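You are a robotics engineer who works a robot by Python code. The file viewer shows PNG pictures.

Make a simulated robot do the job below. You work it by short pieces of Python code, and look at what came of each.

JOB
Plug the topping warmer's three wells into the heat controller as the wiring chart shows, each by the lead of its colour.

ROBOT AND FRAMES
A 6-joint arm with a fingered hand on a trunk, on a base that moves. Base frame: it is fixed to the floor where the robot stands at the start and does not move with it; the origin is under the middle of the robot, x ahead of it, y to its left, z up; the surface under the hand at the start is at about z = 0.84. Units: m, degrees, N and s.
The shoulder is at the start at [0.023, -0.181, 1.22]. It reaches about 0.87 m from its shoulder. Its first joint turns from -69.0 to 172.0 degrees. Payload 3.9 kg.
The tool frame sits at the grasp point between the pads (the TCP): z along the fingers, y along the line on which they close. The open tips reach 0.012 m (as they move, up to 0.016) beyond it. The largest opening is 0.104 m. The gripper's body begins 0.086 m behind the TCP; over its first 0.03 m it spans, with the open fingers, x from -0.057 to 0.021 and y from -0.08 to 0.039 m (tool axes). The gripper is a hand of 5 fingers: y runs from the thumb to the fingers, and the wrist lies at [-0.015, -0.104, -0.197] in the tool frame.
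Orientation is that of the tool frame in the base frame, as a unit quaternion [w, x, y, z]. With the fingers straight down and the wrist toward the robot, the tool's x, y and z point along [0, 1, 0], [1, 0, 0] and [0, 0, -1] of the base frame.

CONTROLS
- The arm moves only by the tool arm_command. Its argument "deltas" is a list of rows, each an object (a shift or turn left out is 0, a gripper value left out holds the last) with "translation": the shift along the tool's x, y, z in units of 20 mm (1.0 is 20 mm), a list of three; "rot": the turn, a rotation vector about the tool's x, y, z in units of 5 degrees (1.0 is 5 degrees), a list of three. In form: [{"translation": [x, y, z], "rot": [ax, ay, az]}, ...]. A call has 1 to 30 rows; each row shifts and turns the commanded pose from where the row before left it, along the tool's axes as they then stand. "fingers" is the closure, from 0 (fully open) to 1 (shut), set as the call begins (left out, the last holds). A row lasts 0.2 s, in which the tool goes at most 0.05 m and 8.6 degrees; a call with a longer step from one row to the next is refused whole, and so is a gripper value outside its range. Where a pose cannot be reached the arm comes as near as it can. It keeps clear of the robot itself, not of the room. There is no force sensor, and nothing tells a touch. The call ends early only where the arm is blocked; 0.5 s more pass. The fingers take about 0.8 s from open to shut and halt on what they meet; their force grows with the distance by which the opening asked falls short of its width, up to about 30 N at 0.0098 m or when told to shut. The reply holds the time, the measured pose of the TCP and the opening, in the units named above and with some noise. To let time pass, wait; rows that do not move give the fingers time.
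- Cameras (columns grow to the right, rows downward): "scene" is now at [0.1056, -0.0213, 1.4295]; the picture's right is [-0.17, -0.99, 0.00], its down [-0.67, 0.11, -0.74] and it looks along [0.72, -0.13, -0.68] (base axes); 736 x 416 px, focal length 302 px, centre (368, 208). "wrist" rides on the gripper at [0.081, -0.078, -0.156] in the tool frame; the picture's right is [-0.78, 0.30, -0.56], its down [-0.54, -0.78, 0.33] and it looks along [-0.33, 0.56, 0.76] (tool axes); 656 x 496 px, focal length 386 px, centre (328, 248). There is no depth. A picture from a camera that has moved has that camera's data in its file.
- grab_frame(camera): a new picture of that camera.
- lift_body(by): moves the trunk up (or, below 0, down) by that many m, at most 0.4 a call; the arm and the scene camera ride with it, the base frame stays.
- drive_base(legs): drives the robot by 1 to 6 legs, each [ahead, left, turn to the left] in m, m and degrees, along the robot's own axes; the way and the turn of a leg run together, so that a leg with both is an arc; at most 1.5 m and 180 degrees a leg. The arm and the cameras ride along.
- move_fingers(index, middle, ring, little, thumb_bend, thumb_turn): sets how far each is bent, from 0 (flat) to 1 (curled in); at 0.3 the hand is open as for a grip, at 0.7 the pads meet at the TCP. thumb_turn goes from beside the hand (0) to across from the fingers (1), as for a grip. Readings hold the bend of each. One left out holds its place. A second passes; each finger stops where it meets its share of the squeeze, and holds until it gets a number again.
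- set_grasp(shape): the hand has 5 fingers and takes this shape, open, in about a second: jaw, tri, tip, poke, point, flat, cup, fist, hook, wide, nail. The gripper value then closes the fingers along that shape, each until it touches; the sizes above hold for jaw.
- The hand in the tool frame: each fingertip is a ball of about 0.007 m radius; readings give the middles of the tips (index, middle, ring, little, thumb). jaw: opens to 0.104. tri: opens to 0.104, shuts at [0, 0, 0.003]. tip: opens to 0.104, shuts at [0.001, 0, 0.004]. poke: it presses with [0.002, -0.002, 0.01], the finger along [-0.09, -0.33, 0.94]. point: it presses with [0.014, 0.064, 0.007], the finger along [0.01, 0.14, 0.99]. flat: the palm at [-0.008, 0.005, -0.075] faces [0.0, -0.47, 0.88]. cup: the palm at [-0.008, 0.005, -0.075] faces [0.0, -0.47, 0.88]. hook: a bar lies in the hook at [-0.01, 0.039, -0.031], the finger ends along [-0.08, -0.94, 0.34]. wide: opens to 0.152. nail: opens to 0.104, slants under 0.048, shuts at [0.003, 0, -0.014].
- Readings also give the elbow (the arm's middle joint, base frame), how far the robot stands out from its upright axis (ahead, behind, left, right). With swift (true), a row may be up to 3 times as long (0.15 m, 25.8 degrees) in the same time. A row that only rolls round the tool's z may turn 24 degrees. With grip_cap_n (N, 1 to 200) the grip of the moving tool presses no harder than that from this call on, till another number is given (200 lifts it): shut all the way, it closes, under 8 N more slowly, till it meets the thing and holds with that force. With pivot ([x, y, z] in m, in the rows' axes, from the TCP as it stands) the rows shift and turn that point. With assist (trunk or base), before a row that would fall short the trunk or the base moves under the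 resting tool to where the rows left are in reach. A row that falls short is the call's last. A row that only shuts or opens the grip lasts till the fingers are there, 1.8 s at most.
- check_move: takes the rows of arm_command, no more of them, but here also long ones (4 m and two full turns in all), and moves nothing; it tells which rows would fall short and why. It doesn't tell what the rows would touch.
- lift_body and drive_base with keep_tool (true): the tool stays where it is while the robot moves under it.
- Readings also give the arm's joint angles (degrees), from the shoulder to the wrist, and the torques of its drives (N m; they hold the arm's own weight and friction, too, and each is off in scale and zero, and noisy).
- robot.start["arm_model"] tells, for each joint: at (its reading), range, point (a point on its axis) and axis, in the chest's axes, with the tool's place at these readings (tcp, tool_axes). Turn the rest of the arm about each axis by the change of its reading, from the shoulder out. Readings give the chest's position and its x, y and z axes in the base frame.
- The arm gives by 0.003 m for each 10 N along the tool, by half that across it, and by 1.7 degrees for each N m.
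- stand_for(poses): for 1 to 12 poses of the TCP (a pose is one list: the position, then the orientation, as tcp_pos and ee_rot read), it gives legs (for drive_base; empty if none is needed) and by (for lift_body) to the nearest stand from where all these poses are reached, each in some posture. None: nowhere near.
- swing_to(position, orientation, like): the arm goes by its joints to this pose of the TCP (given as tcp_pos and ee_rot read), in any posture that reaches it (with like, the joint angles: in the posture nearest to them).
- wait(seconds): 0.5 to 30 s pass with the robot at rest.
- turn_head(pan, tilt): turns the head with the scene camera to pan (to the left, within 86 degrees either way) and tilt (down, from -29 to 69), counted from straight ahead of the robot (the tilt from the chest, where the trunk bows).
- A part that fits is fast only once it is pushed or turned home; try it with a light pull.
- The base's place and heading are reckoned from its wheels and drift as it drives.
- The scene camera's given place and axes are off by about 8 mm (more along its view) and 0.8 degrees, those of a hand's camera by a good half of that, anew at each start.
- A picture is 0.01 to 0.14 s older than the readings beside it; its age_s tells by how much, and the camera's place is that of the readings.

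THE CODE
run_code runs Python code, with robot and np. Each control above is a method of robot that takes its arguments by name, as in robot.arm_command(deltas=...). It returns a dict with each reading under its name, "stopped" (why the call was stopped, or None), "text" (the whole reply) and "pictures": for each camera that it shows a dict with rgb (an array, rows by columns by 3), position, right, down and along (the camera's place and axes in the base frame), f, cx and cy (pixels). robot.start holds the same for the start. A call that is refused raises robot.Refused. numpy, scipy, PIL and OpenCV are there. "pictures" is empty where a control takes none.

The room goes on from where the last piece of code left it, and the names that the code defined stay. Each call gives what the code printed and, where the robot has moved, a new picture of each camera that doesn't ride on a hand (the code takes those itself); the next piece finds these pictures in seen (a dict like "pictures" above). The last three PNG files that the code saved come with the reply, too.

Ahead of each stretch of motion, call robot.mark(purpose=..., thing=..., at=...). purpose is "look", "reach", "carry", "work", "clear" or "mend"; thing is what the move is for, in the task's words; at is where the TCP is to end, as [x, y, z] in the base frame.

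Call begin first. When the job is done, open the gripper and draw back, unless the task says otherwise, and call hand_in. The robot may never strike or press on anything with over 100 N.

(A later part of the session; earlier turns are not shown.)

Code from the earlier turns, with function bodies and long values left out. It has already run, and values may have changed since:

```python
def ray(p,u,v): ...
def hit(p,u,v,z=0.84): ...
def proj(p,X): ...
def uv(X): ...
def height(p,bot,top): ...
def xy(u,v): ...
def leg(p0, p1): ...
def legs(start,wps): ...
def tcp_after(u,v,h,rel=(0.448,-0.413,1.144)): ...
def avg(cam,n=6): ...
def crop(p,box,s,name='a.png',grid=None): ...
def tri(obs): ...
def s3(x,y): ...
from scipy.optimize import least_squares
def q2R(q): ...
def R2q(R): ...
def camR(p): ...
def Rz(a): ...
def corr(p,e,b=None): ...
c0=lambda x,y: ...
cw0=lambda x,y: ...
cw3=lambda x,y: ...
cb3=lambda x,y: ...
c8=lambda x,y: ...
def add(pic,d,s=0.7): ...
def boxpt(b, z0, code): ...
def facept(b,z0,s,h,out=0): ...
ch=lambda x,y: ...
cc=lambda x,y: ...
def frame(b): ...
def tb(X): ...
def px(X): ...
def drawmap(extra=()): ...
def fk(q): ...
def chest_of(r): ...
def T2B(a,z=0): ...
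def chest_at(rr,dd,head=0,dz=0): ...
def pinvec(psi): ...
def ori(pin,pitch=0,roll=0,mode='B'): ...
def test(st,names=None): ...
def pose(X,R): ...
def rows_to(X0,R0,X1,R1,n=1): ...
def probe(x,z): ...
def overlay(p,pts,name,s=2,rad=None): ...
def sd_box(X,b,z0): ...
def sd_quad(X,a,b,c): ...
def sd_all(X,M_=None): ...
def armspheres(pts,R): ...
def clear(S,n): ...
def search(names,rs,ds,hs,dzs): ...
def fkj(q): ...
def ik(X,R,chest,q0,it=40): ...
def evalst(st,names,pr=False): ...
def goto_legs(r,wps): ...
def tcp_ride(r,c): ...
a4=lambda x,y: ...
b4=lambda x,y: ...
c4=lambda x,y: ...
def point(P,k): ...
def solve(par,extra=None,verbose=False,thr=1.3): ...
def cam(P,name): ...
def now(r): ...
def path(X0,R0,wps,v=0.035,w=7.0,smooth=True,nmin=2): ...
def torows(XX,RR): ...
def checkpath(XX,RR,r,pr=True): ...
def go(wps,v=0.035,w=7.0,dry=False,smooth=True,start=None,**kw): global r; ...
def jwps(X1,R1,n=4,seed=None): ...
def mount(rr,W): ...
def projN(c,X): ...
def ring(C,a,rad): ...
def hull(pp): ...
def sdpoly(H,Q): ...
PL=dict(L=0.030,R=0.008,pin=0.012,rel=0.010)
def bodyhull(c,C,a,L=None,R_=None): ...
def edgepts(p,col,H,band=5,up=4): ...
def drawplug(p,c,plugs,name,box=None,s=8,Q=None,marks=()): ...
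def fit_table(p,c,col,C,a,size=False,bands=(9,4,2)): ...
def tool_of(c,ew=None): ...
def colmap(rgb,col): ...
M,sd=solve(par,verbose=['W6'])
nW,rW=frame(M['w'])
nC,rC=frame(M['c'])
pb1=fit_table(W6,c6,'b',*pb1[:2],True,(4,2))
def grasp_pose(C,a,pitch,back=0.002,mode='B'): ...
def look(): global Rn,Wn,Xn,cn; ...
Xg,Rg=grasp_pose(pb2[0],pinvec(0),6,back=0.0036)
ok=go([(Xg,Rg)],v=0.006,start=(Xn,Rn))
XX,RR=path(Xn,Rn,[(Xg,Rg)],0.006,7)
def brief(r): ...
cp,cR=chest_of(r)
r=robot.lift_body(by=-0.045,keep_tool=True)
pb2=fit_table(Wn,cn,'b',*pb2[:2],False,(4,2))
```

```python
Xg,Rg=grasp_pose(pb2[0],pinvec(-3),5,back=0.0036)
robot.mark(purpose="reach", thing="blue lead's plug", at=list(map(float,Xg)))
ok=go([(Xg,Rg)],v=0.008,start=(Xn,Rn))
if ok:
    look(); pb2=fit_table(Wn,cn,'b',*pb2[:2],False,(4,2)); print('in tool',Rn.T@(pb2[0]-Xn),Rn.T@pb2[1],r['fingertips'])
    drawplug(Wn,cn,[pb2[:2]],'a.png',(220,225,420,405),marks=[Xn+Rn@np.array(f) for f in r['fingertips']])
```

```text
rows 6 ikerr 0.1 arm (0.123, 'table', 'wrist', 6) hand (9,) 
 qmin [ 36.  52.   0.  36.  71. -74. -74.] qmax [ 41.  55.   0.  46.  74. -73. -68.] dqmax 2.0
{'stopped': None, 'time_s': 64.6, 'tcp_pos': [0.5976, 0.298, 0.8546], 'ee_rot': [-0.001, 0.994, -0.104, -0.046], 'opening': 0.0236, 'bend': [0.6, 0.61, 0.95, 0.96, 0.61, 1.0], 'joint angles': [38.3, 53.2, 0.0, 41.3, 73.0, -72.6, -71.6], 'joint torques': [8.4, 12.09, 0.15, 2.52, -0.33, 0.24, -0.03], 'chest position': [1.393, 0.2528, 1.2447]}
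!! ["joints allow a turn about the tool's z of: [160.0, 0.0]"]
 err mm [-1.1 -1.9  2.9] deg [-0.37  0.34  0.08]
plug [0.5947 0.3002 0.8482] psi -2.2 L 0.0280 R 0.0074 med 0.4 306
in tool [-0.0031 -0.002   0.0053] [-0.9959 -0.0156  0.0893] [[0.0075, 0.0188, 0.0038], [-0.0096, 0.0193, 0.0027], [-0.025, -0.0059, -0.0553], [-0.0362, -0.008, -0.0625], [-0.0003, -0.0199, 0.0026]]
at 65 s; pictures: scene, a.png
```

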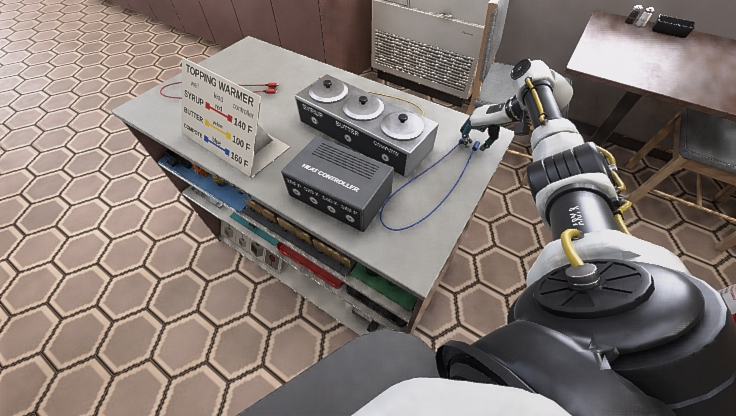

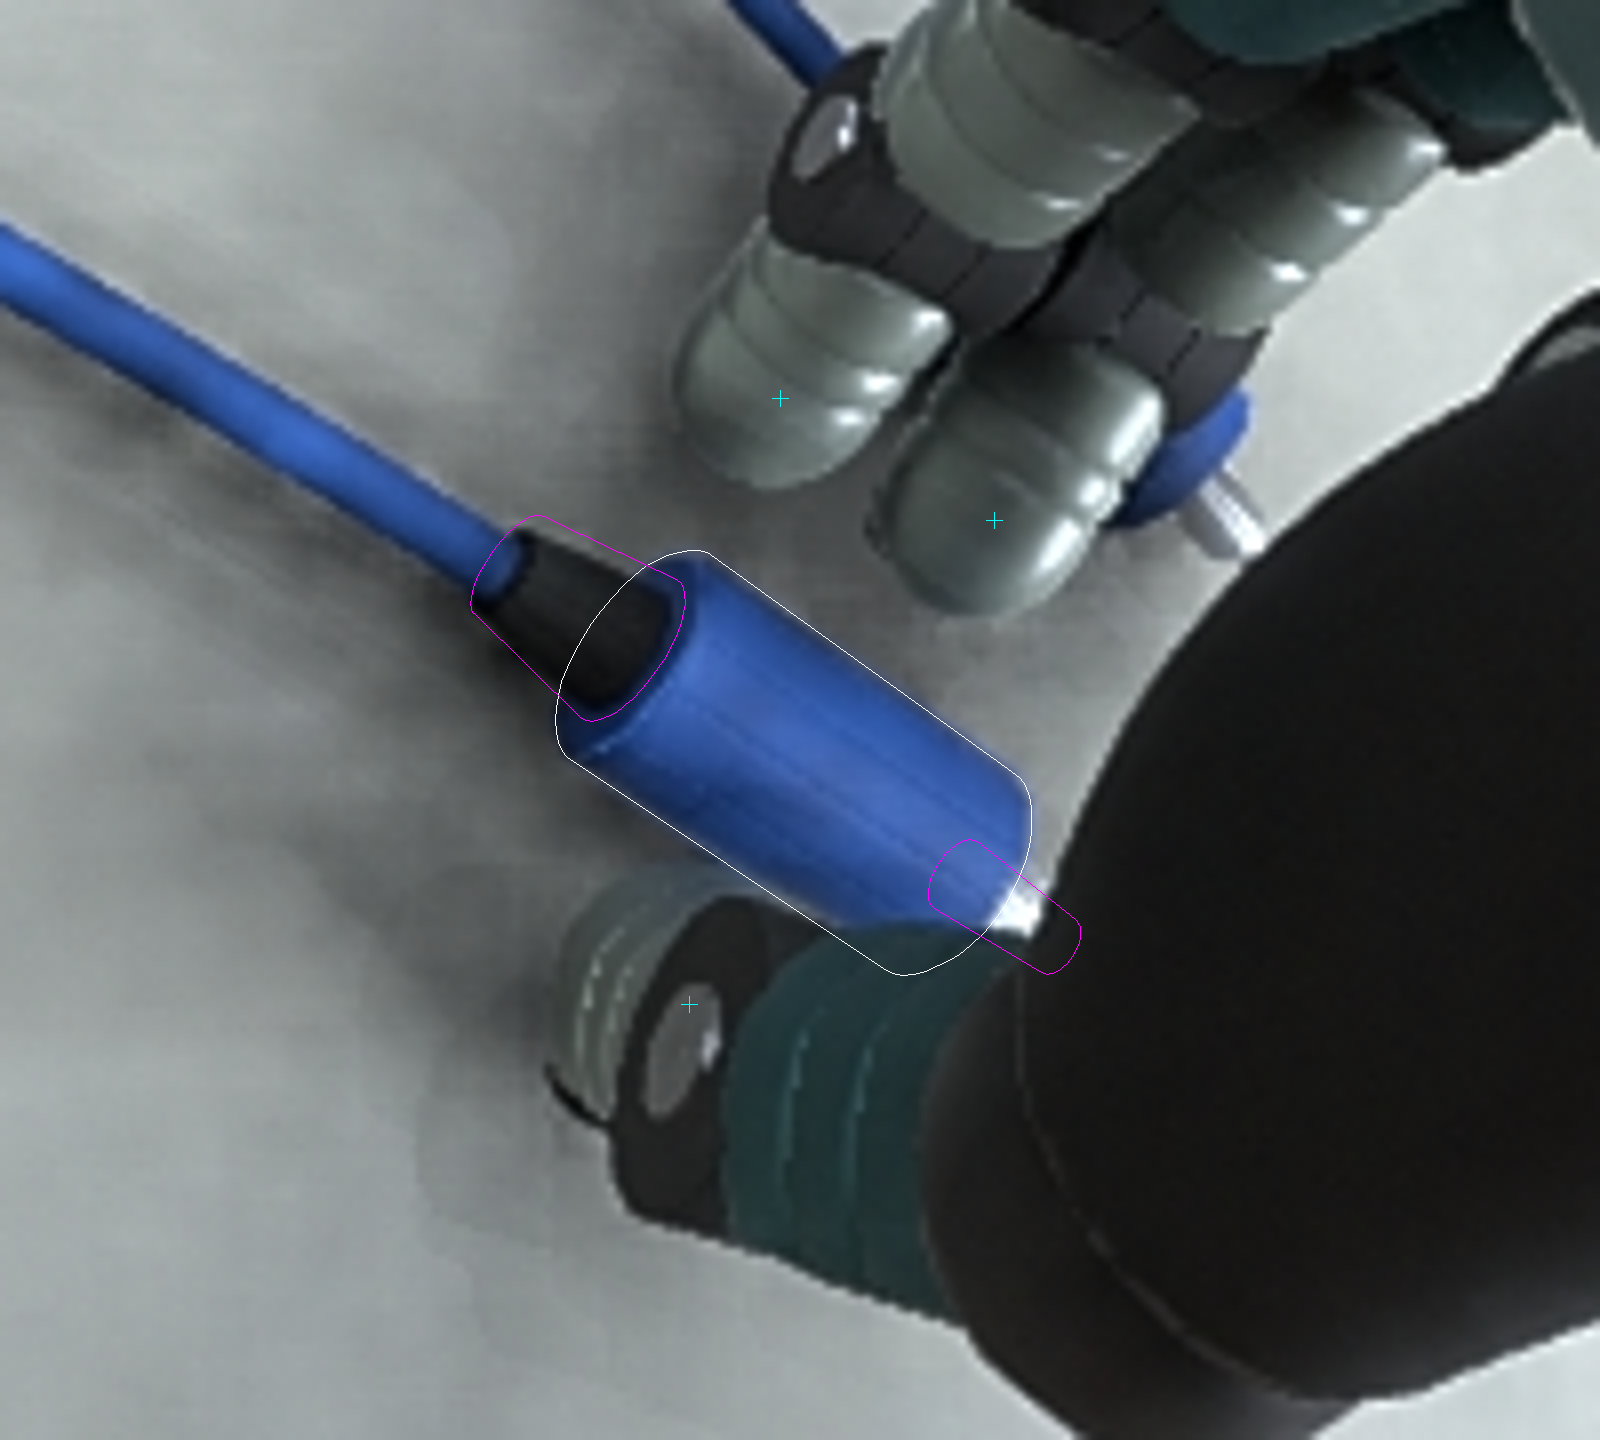

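```python
Z=[{'translation':[0,0,0]}]
r=robot.arm_command(deltas=Z,fingers=1.0); brief(r); print(r['fingertips'])
look(); drawplug(Wn,cn,[pb2[:2]],'a.png',(220,225,420,405),marks=[Xn+Rn@np.array(f) for f in r['fingertips']])
```

```text
{'stopped': None, 'time_s': 66.1, 'tcp_pos': [0.598, 0.2989, 0.8538], 'ee_rot': [-0.004, 0.994, -0.103, -0.044], 'opening': 0.0058, 'bend': [0.68, 0.68, 0.99, 1.0, 0.66, 1.0], 'joint angles': [38.4, 53.1, 0.0, 41.3, 72.7, -72.7, -71.4], 'joint torques': [9.17, 12.85, 0.29, 2.82, -0.5, 0.44, -0.08], 'chest position': [1.393, 0.2527, 1.2446]}
!! ["joints allow a turn about the tool's z of: [160.0, 0.0]"]
[[0.0104, 0.0092, 0.004], [-0.0104, 0.0112, 0.0027], [-0.025, -0.0064, -0.0604], [-0.0359, -0.0065, -0.0671], [-0.0021, -0.0115, 0.0013]]
at 66 s; pictures: scene, a.png
```

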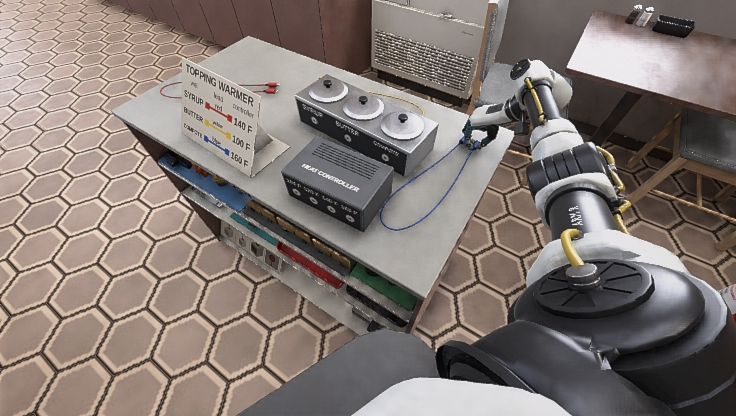

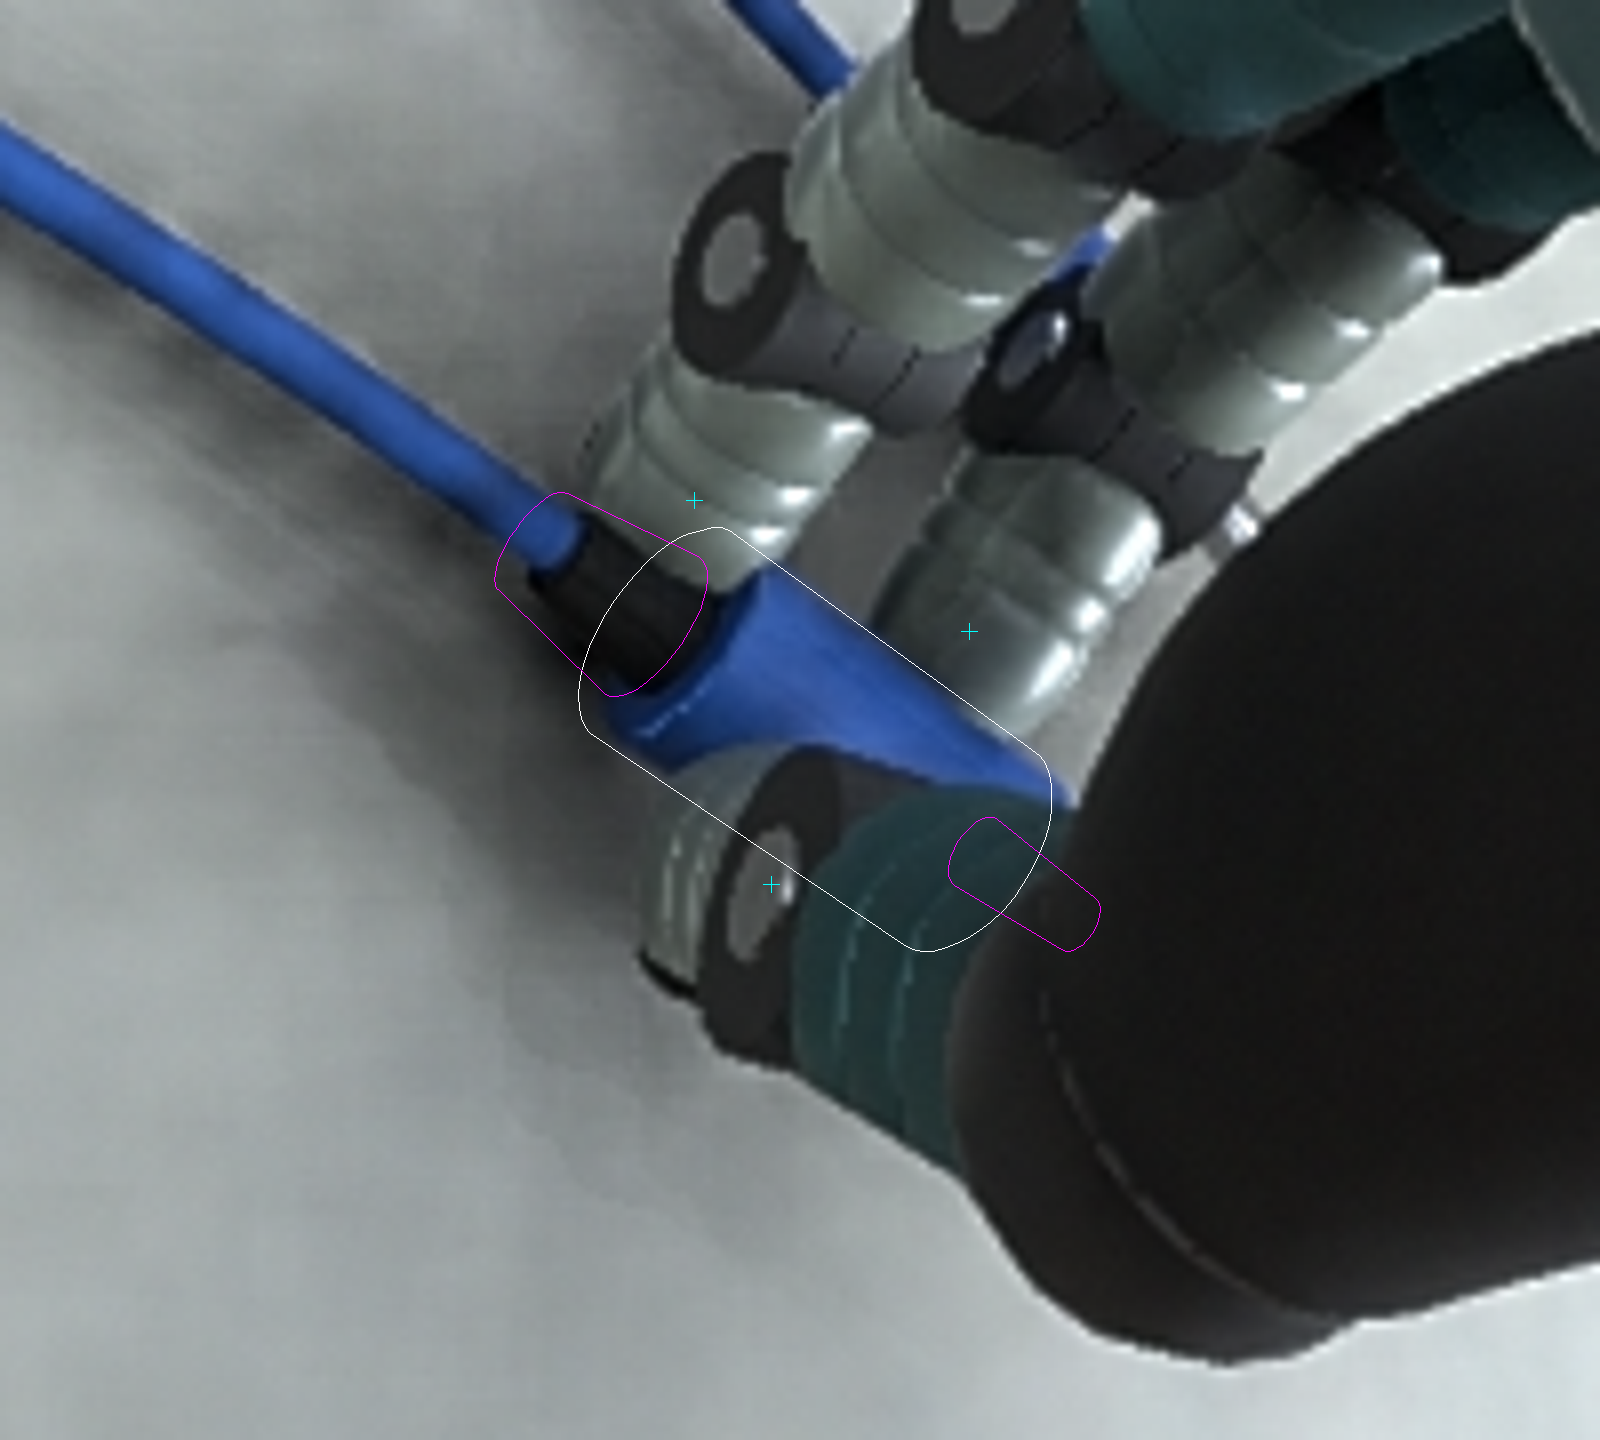

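```python
robot.mark(purpose="carry", thing="blue lead's plug to 160 F", at=list(map(float,point(M,'cs3')+nC*0.03)))
Wa=Wn
go([(Xn+np.array([0,0,0.05]),Rn)],v=0.012,start=(Xn,Rn)); print(r['fingertips'])
look(); Wb=Wn
drawplug(Wn,cn,[pb2[:2]],'a.png',(220,225,420,405),marks=[Xn+Rn@np.array(f) for f in r['fingertips']])
Pn=avg('scene',1); crop(Pn,(420,70,580,190),10,'b.png')
```

```text
rows 7 ikerr 0.1 arm (0.124, 'table', 'wrist', 0) hand (9,) 
 qmin [ 36.  52.   0.  36.  71. -76. -75.] qmax [ 42.  57.   0.  49.  75. -73. -65.] dqmax 3.0
{'stopped': None, 'time_s': 68.0, 'tcp_pos': [0.5992, 0.3016, 0.9015], 'ee_rot': [-0.005, 0.994, -0.103, -0.044], 'opening': 0.0032, 'bend': [0.66, 0.68, 1.0, 1.0, 0.68, 1.0], 'joint angles': [32.5, 58.5, 0.0, 53.8, 77.2, -75.1, -62.1], 'joint torques': [9.63, 15.49, 0.15, 3.11, -0.14, 0.37, 0.01], 'chest position': [1.392, 0.2535, 1.2442]}
!! ["joints allow a turn about the tool's z of: [170.0, -10.0]"]
 err mm [ 0.4  2.3 -1.3] deg [0.12 0.04 0.  ]
[[0.0081, 0.0104, 0.0046], [-0.0131, 0.0093, 0.0043], [-0.0246, -0.0033, -0.0662], [-0.037, -0.005, -0.0696], [-0.0016, -0.0104, 0.0033]]
at 68 s; pictures: scene, a.png, b.png
```

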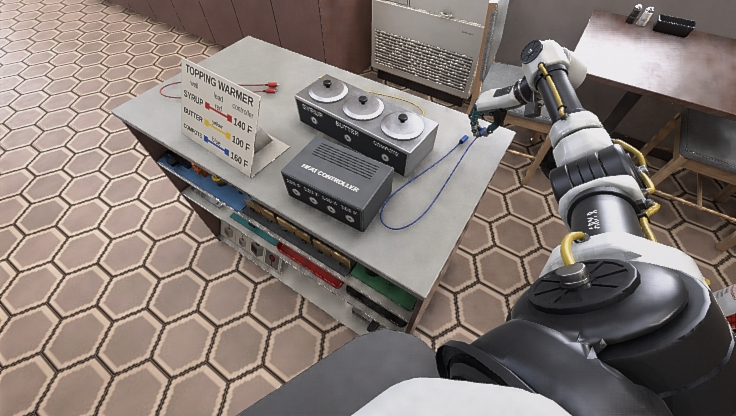

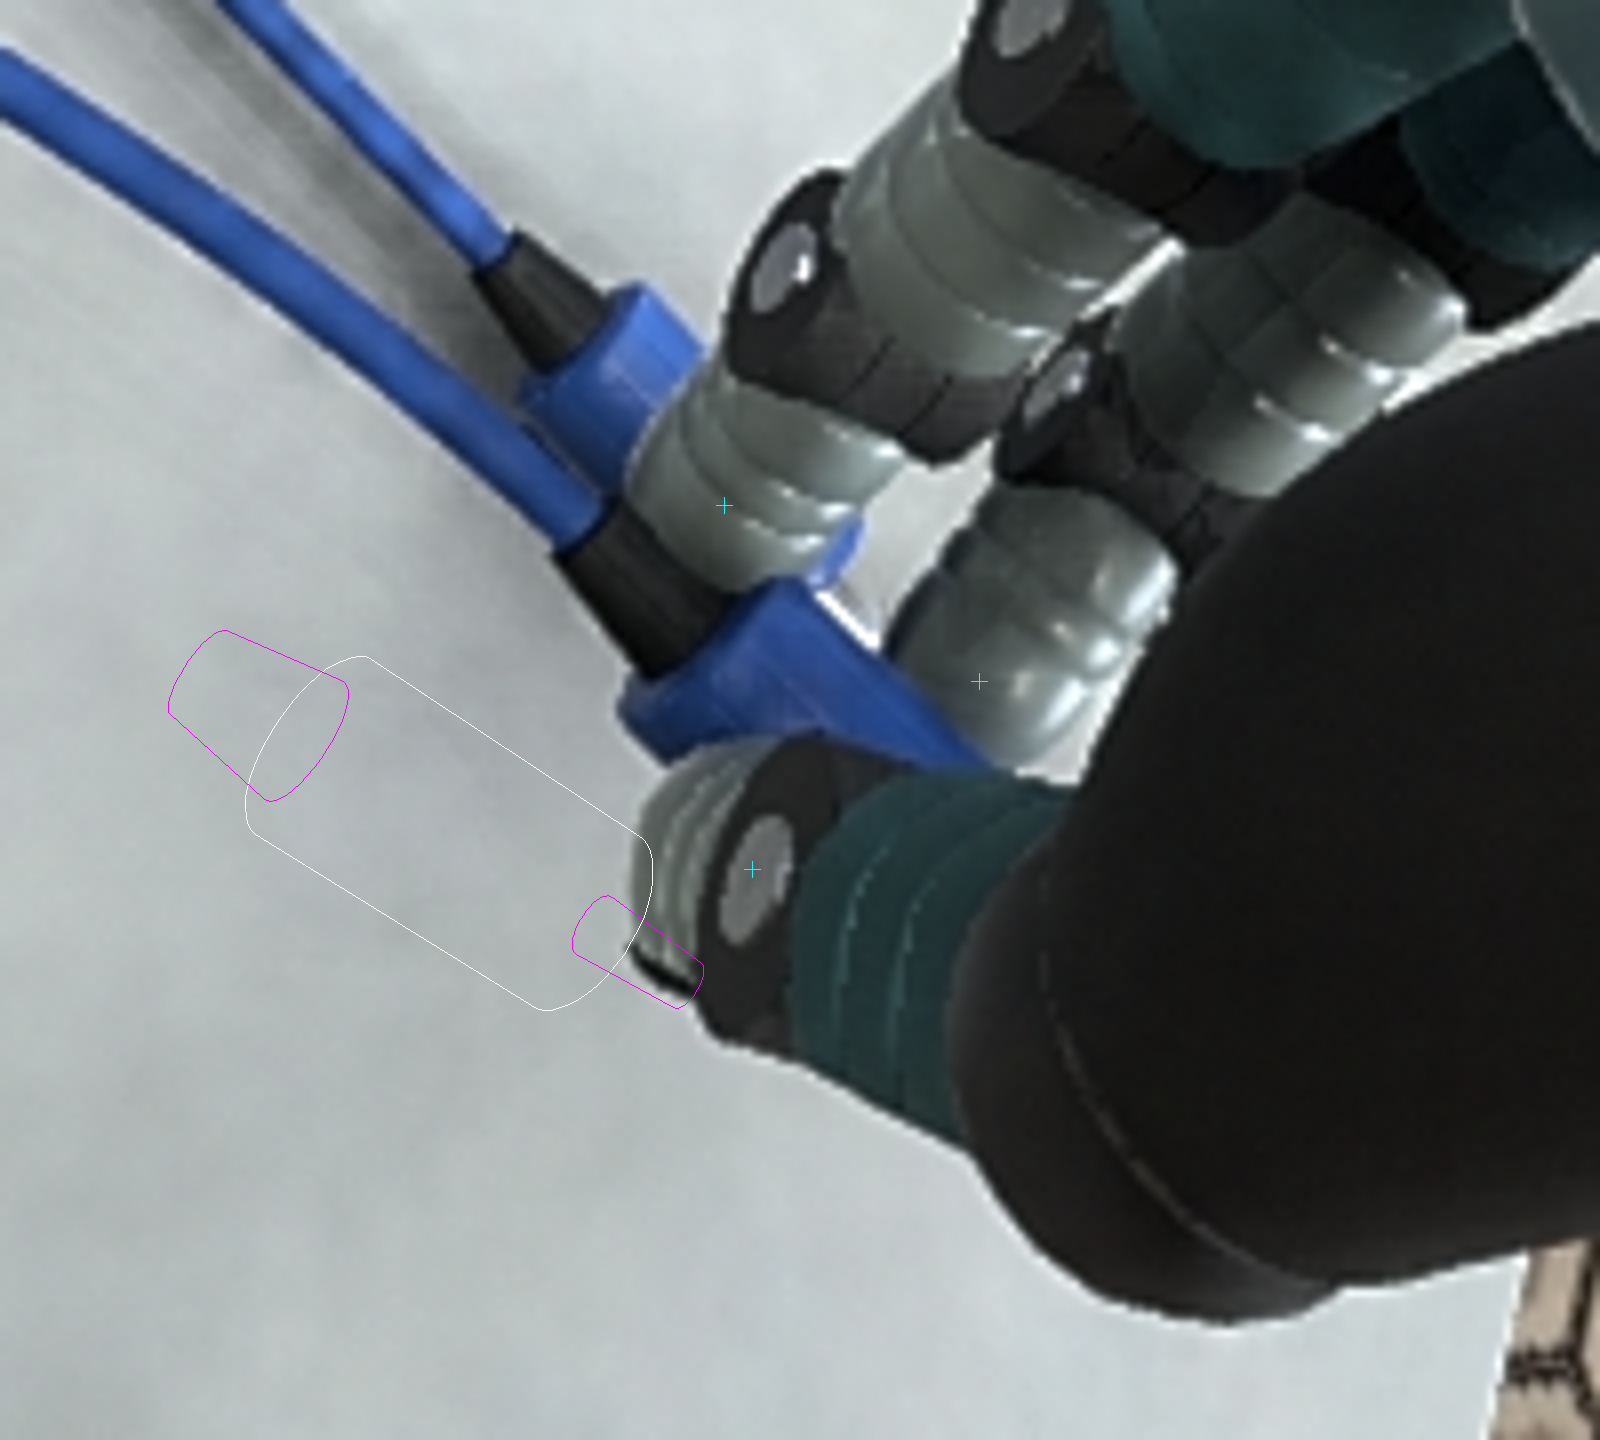

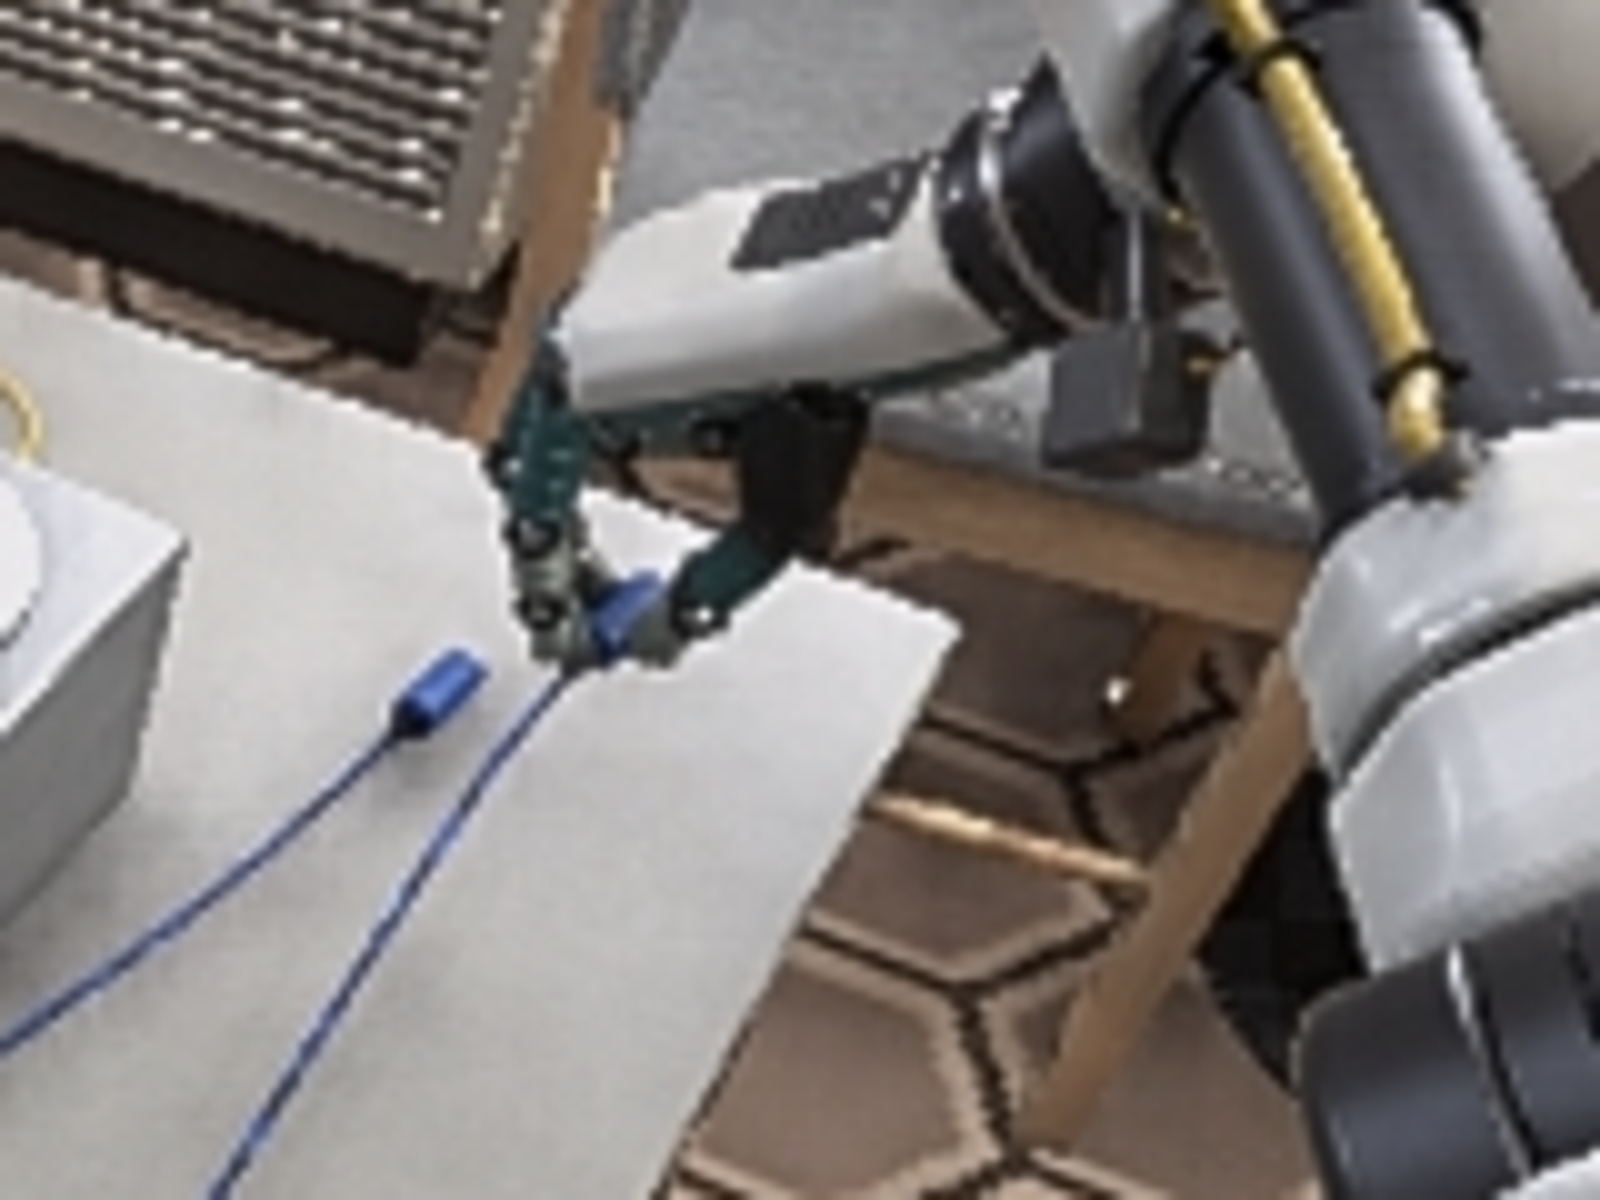

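```python
def dirv(yaw,pit,sg=-1): # in tool axes; pit>0: pin toward +z, yaw>0: pin toward +y
    y,p=np.radians([yaw,pit]); return np.array([sg*np.cos(p)*np.cos(y),np.cos(p)*np.sin(y),np.sin(p)])
def fit_hand(col,x0,views,X,R,prior=None,bands=(7,4,2),sg=-1,extra=None):
    x=np.array(x0,float)
    def un(x): return X+R@(x[:3]/1000),R@dirv(x[3],x[4],sg)
    for band in bands:
        Qs=[edgepts(p,col,bodyhull(c,*un(x)),band*(1 if w==1 else 0.5)) for p,c,w in views]
        def f(x):
            res=[w*(sdpoly(bodyhull(c,*un(x)),Q)+0.12) for (p,c,w),Q in zip(views,Qs)]
            if prior is not None: res.append((x-prior[0])/prior[1]*0.5)
            if extra: res.append(extra(*un(x)))
            return np.concatenate(res)
        s=least_squares(f,x,loss='cauchy',f_scale=band/6); x=s.x
    print('in hand',x.round(2),'med',np.median(np.abs(s.fun)).round(2)); return x,un(x),Qs
cs_=corr(Pn,M['es'])
# rough start from picked axis points
A1,e1=tri([(cn,(220+578/8,225+527/8)),(cs_,(420+57.2,70+67.2))]); print('relief end',Rn.T@(A1-Xn),e1)
for y0,p0 in((0,-10),(0,-20),(-10,-10)):
    xh,(Cw,aw),Qs=fit_hand('b',[-6,0,2,y0,p0],[(Wn,cn,1)],Xn,Rn)
drawplug(Wn,cn,[(Cw,aw)],'a.png',(260,250,400,370),11,Q=Qs[0],marks=[Xn+Rn@np.array(f) for f in r['fingertips']])
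drawplug(Pn,cs_,[(Cw,aw)],'b.png',(455,105,515,155),24,marks=[Xn+Rn@np.array(f) for f in r['fingertips']])
```

```text
relief end [0.0166 0.0038 0.0043] [array([ 0.6, -0.4]), array([0.1, 0.1])]
in hand [-25.01  17.9   40.69 -25.65 -18.33] med 0.67
in hand [-25.23  18.14  41.15 -25.42 -18.45] med 0.65
in hand [-24.36  17.24  39.47 -25.84 -18.24] med 0.67
at 68 s; pictures: a.png, b.png
```

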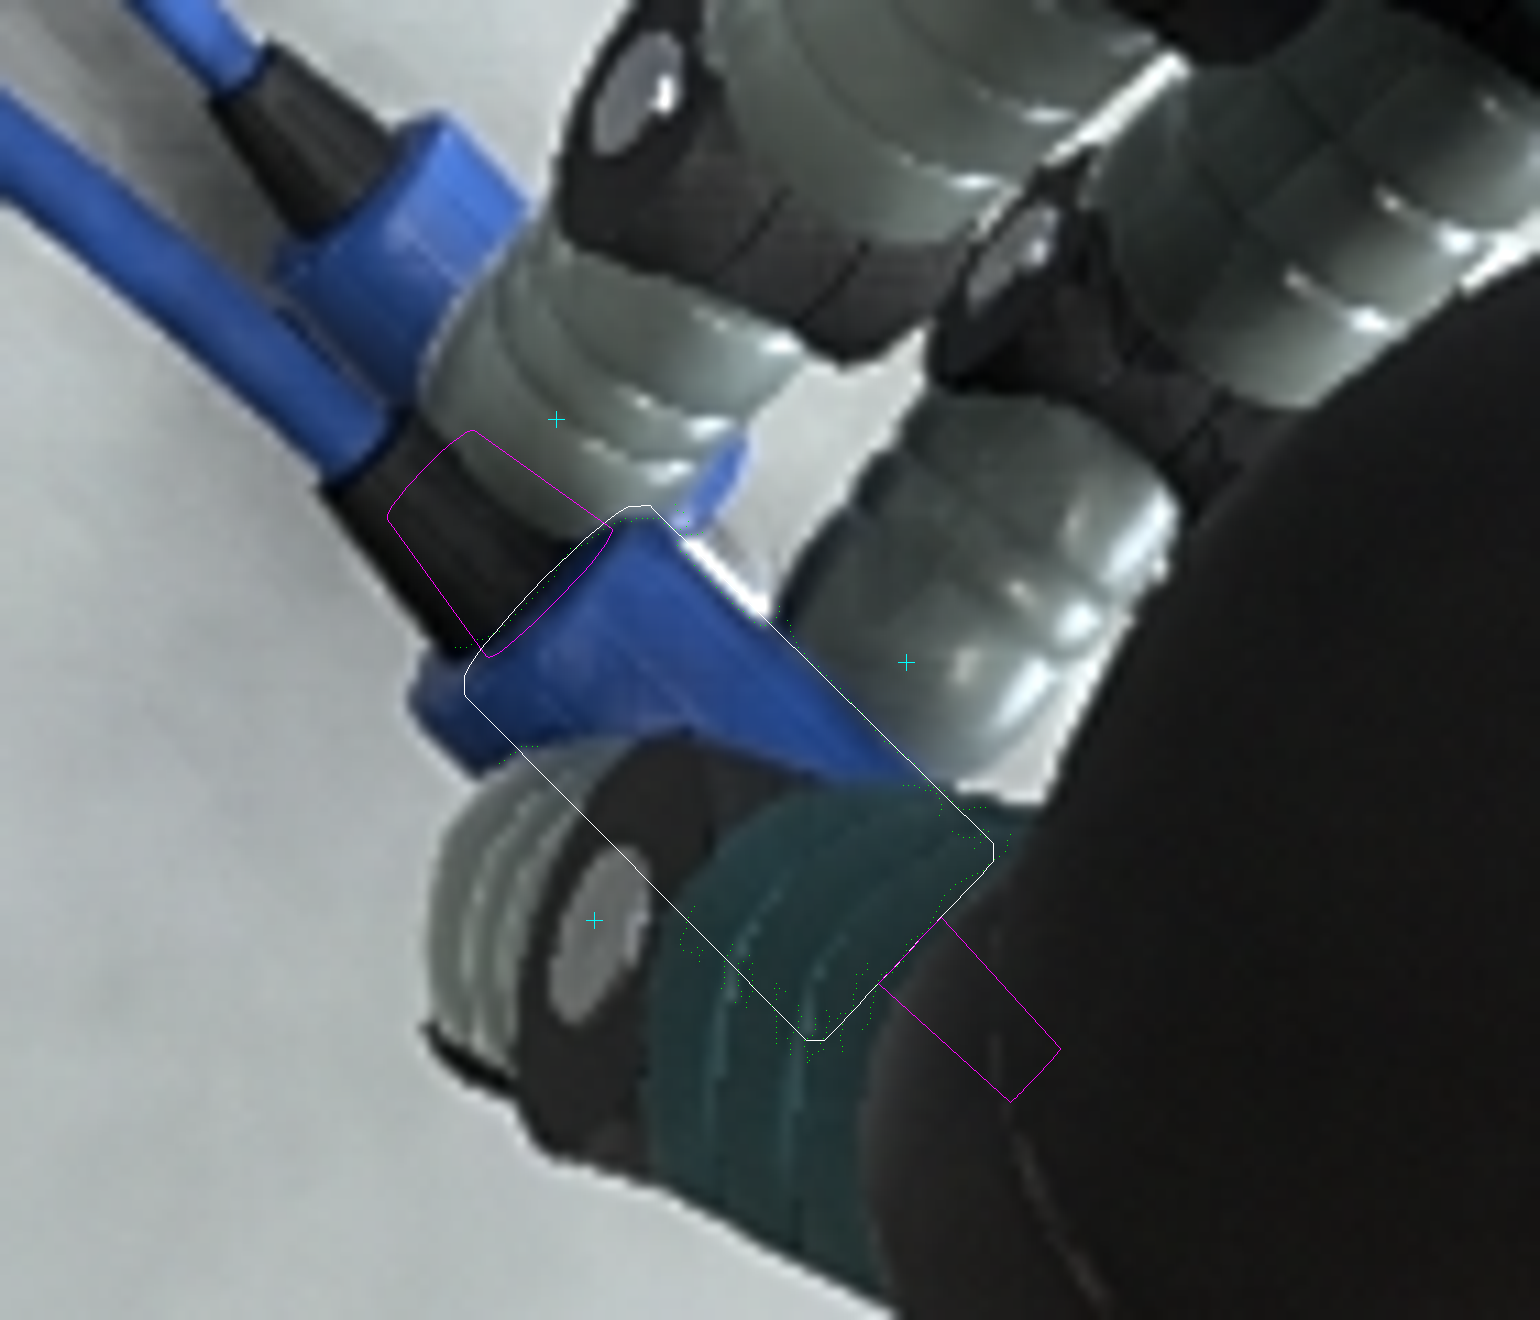

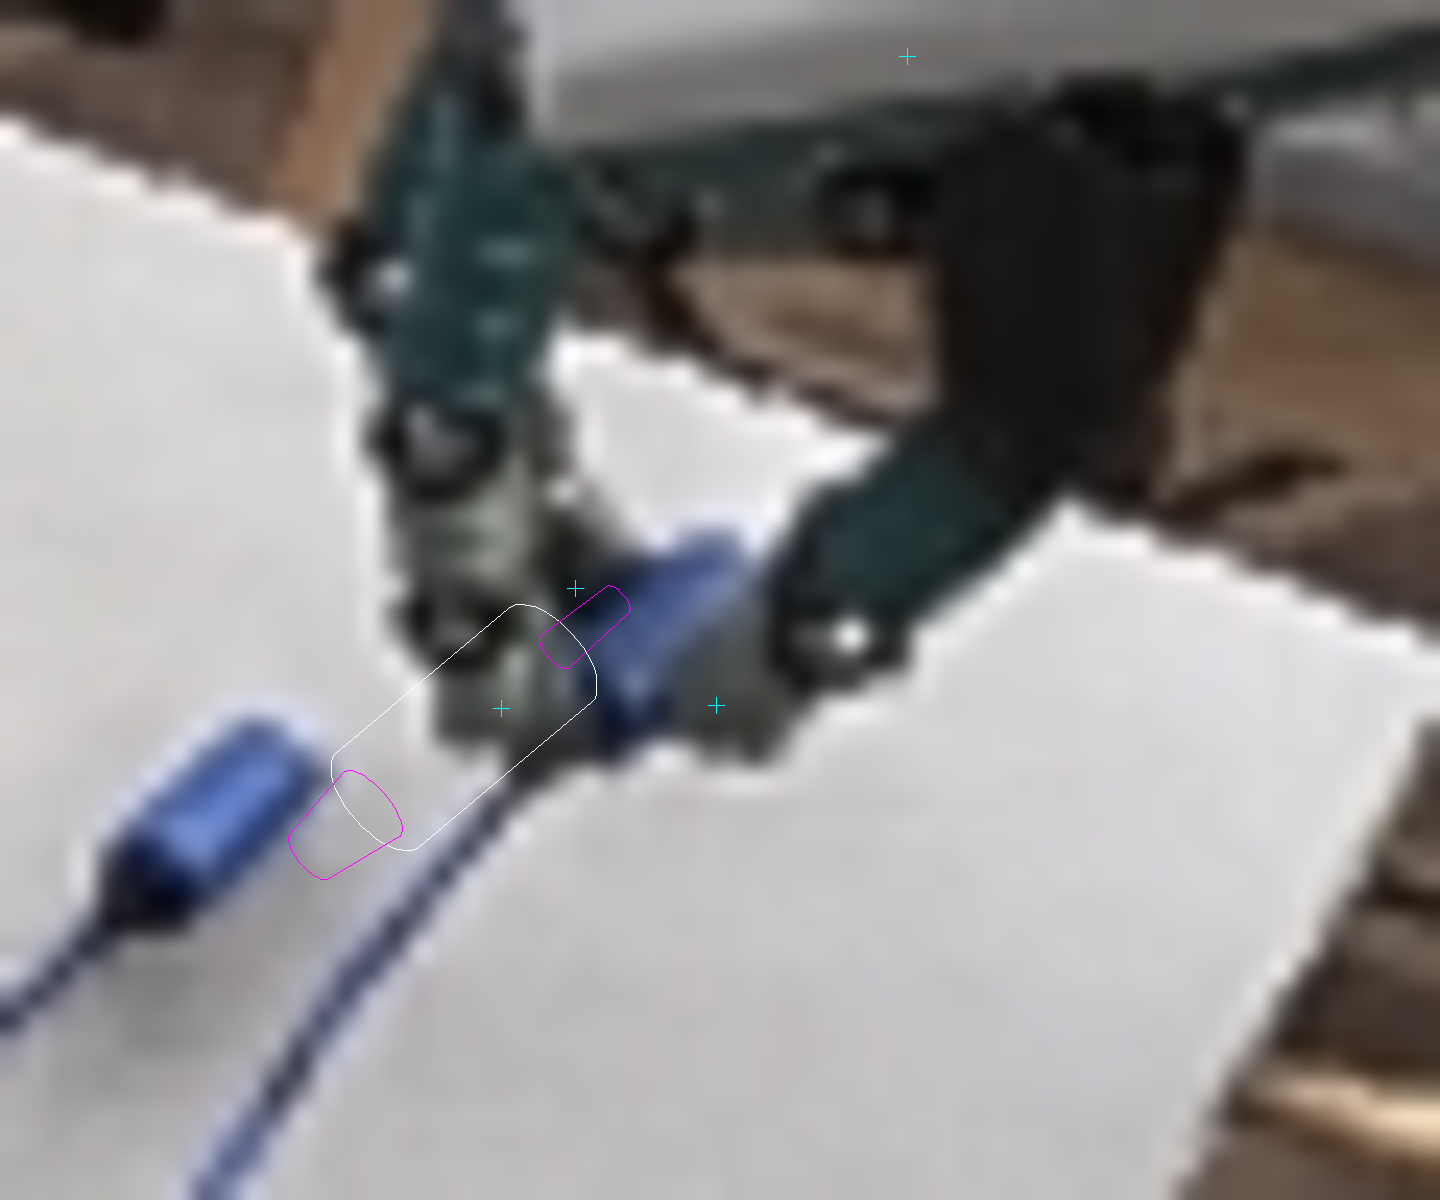

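```python
def colmap(rgb,col):
    a=rgb.astype(float); R_,G,B=a[...,0],a[...,1],a[...,2]
    if col=='b': return 100*(B-G)/(B+25)
    if col=='r': return 100*(R_-(G+B)/2)/(R_+25)
    return 100*(np.minimum(R_,G)-B)/(R_+25)
def relhull(c,C,a): return hull(projN(c,np.vstack([ring(C-a*PL['L']/2,a,.0044),ring(C-a*(PL['L']/2+PL['rel']),a,.0030)])))
def fit_manual(x0,X,R,items,sg=-1,prior=None):
    def un(x): return X+R@(x[:3]/1000),R@dirv(x[3],x[4],sg)
    def f(x):
        C,a=un(x); res=[]
        for kind,c,Q,w in items:
            Q=np.array(Q,float)
            if kind=='body': res.append(w*sdpoly(bodyhull(c,C,a),Q))
            elif kind=='rel': res.append(w*sdpoly(relhull(c,C,a),Q))
            else: res.append(w*(projN(c,[C+a*kind])[0]-Q))
        if prior is not None: res.append((x-prior[0])/prior[1]*0.4)
        return np.concatenate(res)
    s=least_squares(f,np.array(x0,float),loss='soft_l1',f_scale=0.5); sdv=0.4*np.sqrt(np.diag(np.linalg.pinv(s.jac.T@s.jac)))
    print('in hand',s.x.round(2),'sd',sdv.round(2),'res',s.fun.round(1)); return s.x,un(s.x)
k=lambda pts:[(260+x/11,250+y/11) for x,y in pts]; k2=lambda pts:[(455+x/24,105+y/24) for x,y in pts]
items=[('body',cn,k([(660,520),(760,615),(850,703),(925,778),(412,712),(478,777),(420,660),(600,535)]),1),('rel',cn,k([(325,497),(440,645),(385,575),(328,482),(400,412)]),1),
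 ('body',cs_,k2([(640,560),(700,528),(745,550),(765,590),(620,752)]),0.7),(-0.0235,cs_,k2([(535,785)])[0],0.7)]
xh,(Cw,aw)=fit_manual([-6,0,2,-10,-10],Xn,Rn,items)
for f_ in r['fingertips']:
    d=Xn+Rn@np.array(f_)-Cw; print(round(d@aw*1000,1),round(np.linalg.norm(d-aw*(d@aw))*1000,1))
drawplug(Wn,cn,[(Cw,aw)],'a.png',(260,250,400,370),11,marks=[Xn+Rn@np.array(f) for f in r['fingertips']])
drawplug(Pn,cs_,[(Cw,aw)],'b.png',(455,105,515,155),24,marks=[Xn+Rn@np.array(f) for f in r['fingertips']])
```

```text
in hand [ -7.97  -0.69   6.95 -18.93  -6.45] sd [0.57 0.78 1.37 3.82 6.13] res [-0.7 -0.3 -0.   0.1 -0.1 -0.7  0.9 -2.7  0.2 -0.3 -0.   0.2  0.   0.4
  0.3  0.2 -0.1 -0.4 -0.9  0. ]
-18.4 6.9
1.9 11.4
24.7 70.9
37.3 73.0
-2.4 11.9
at 68 s; pictures: a.png, b.png
```

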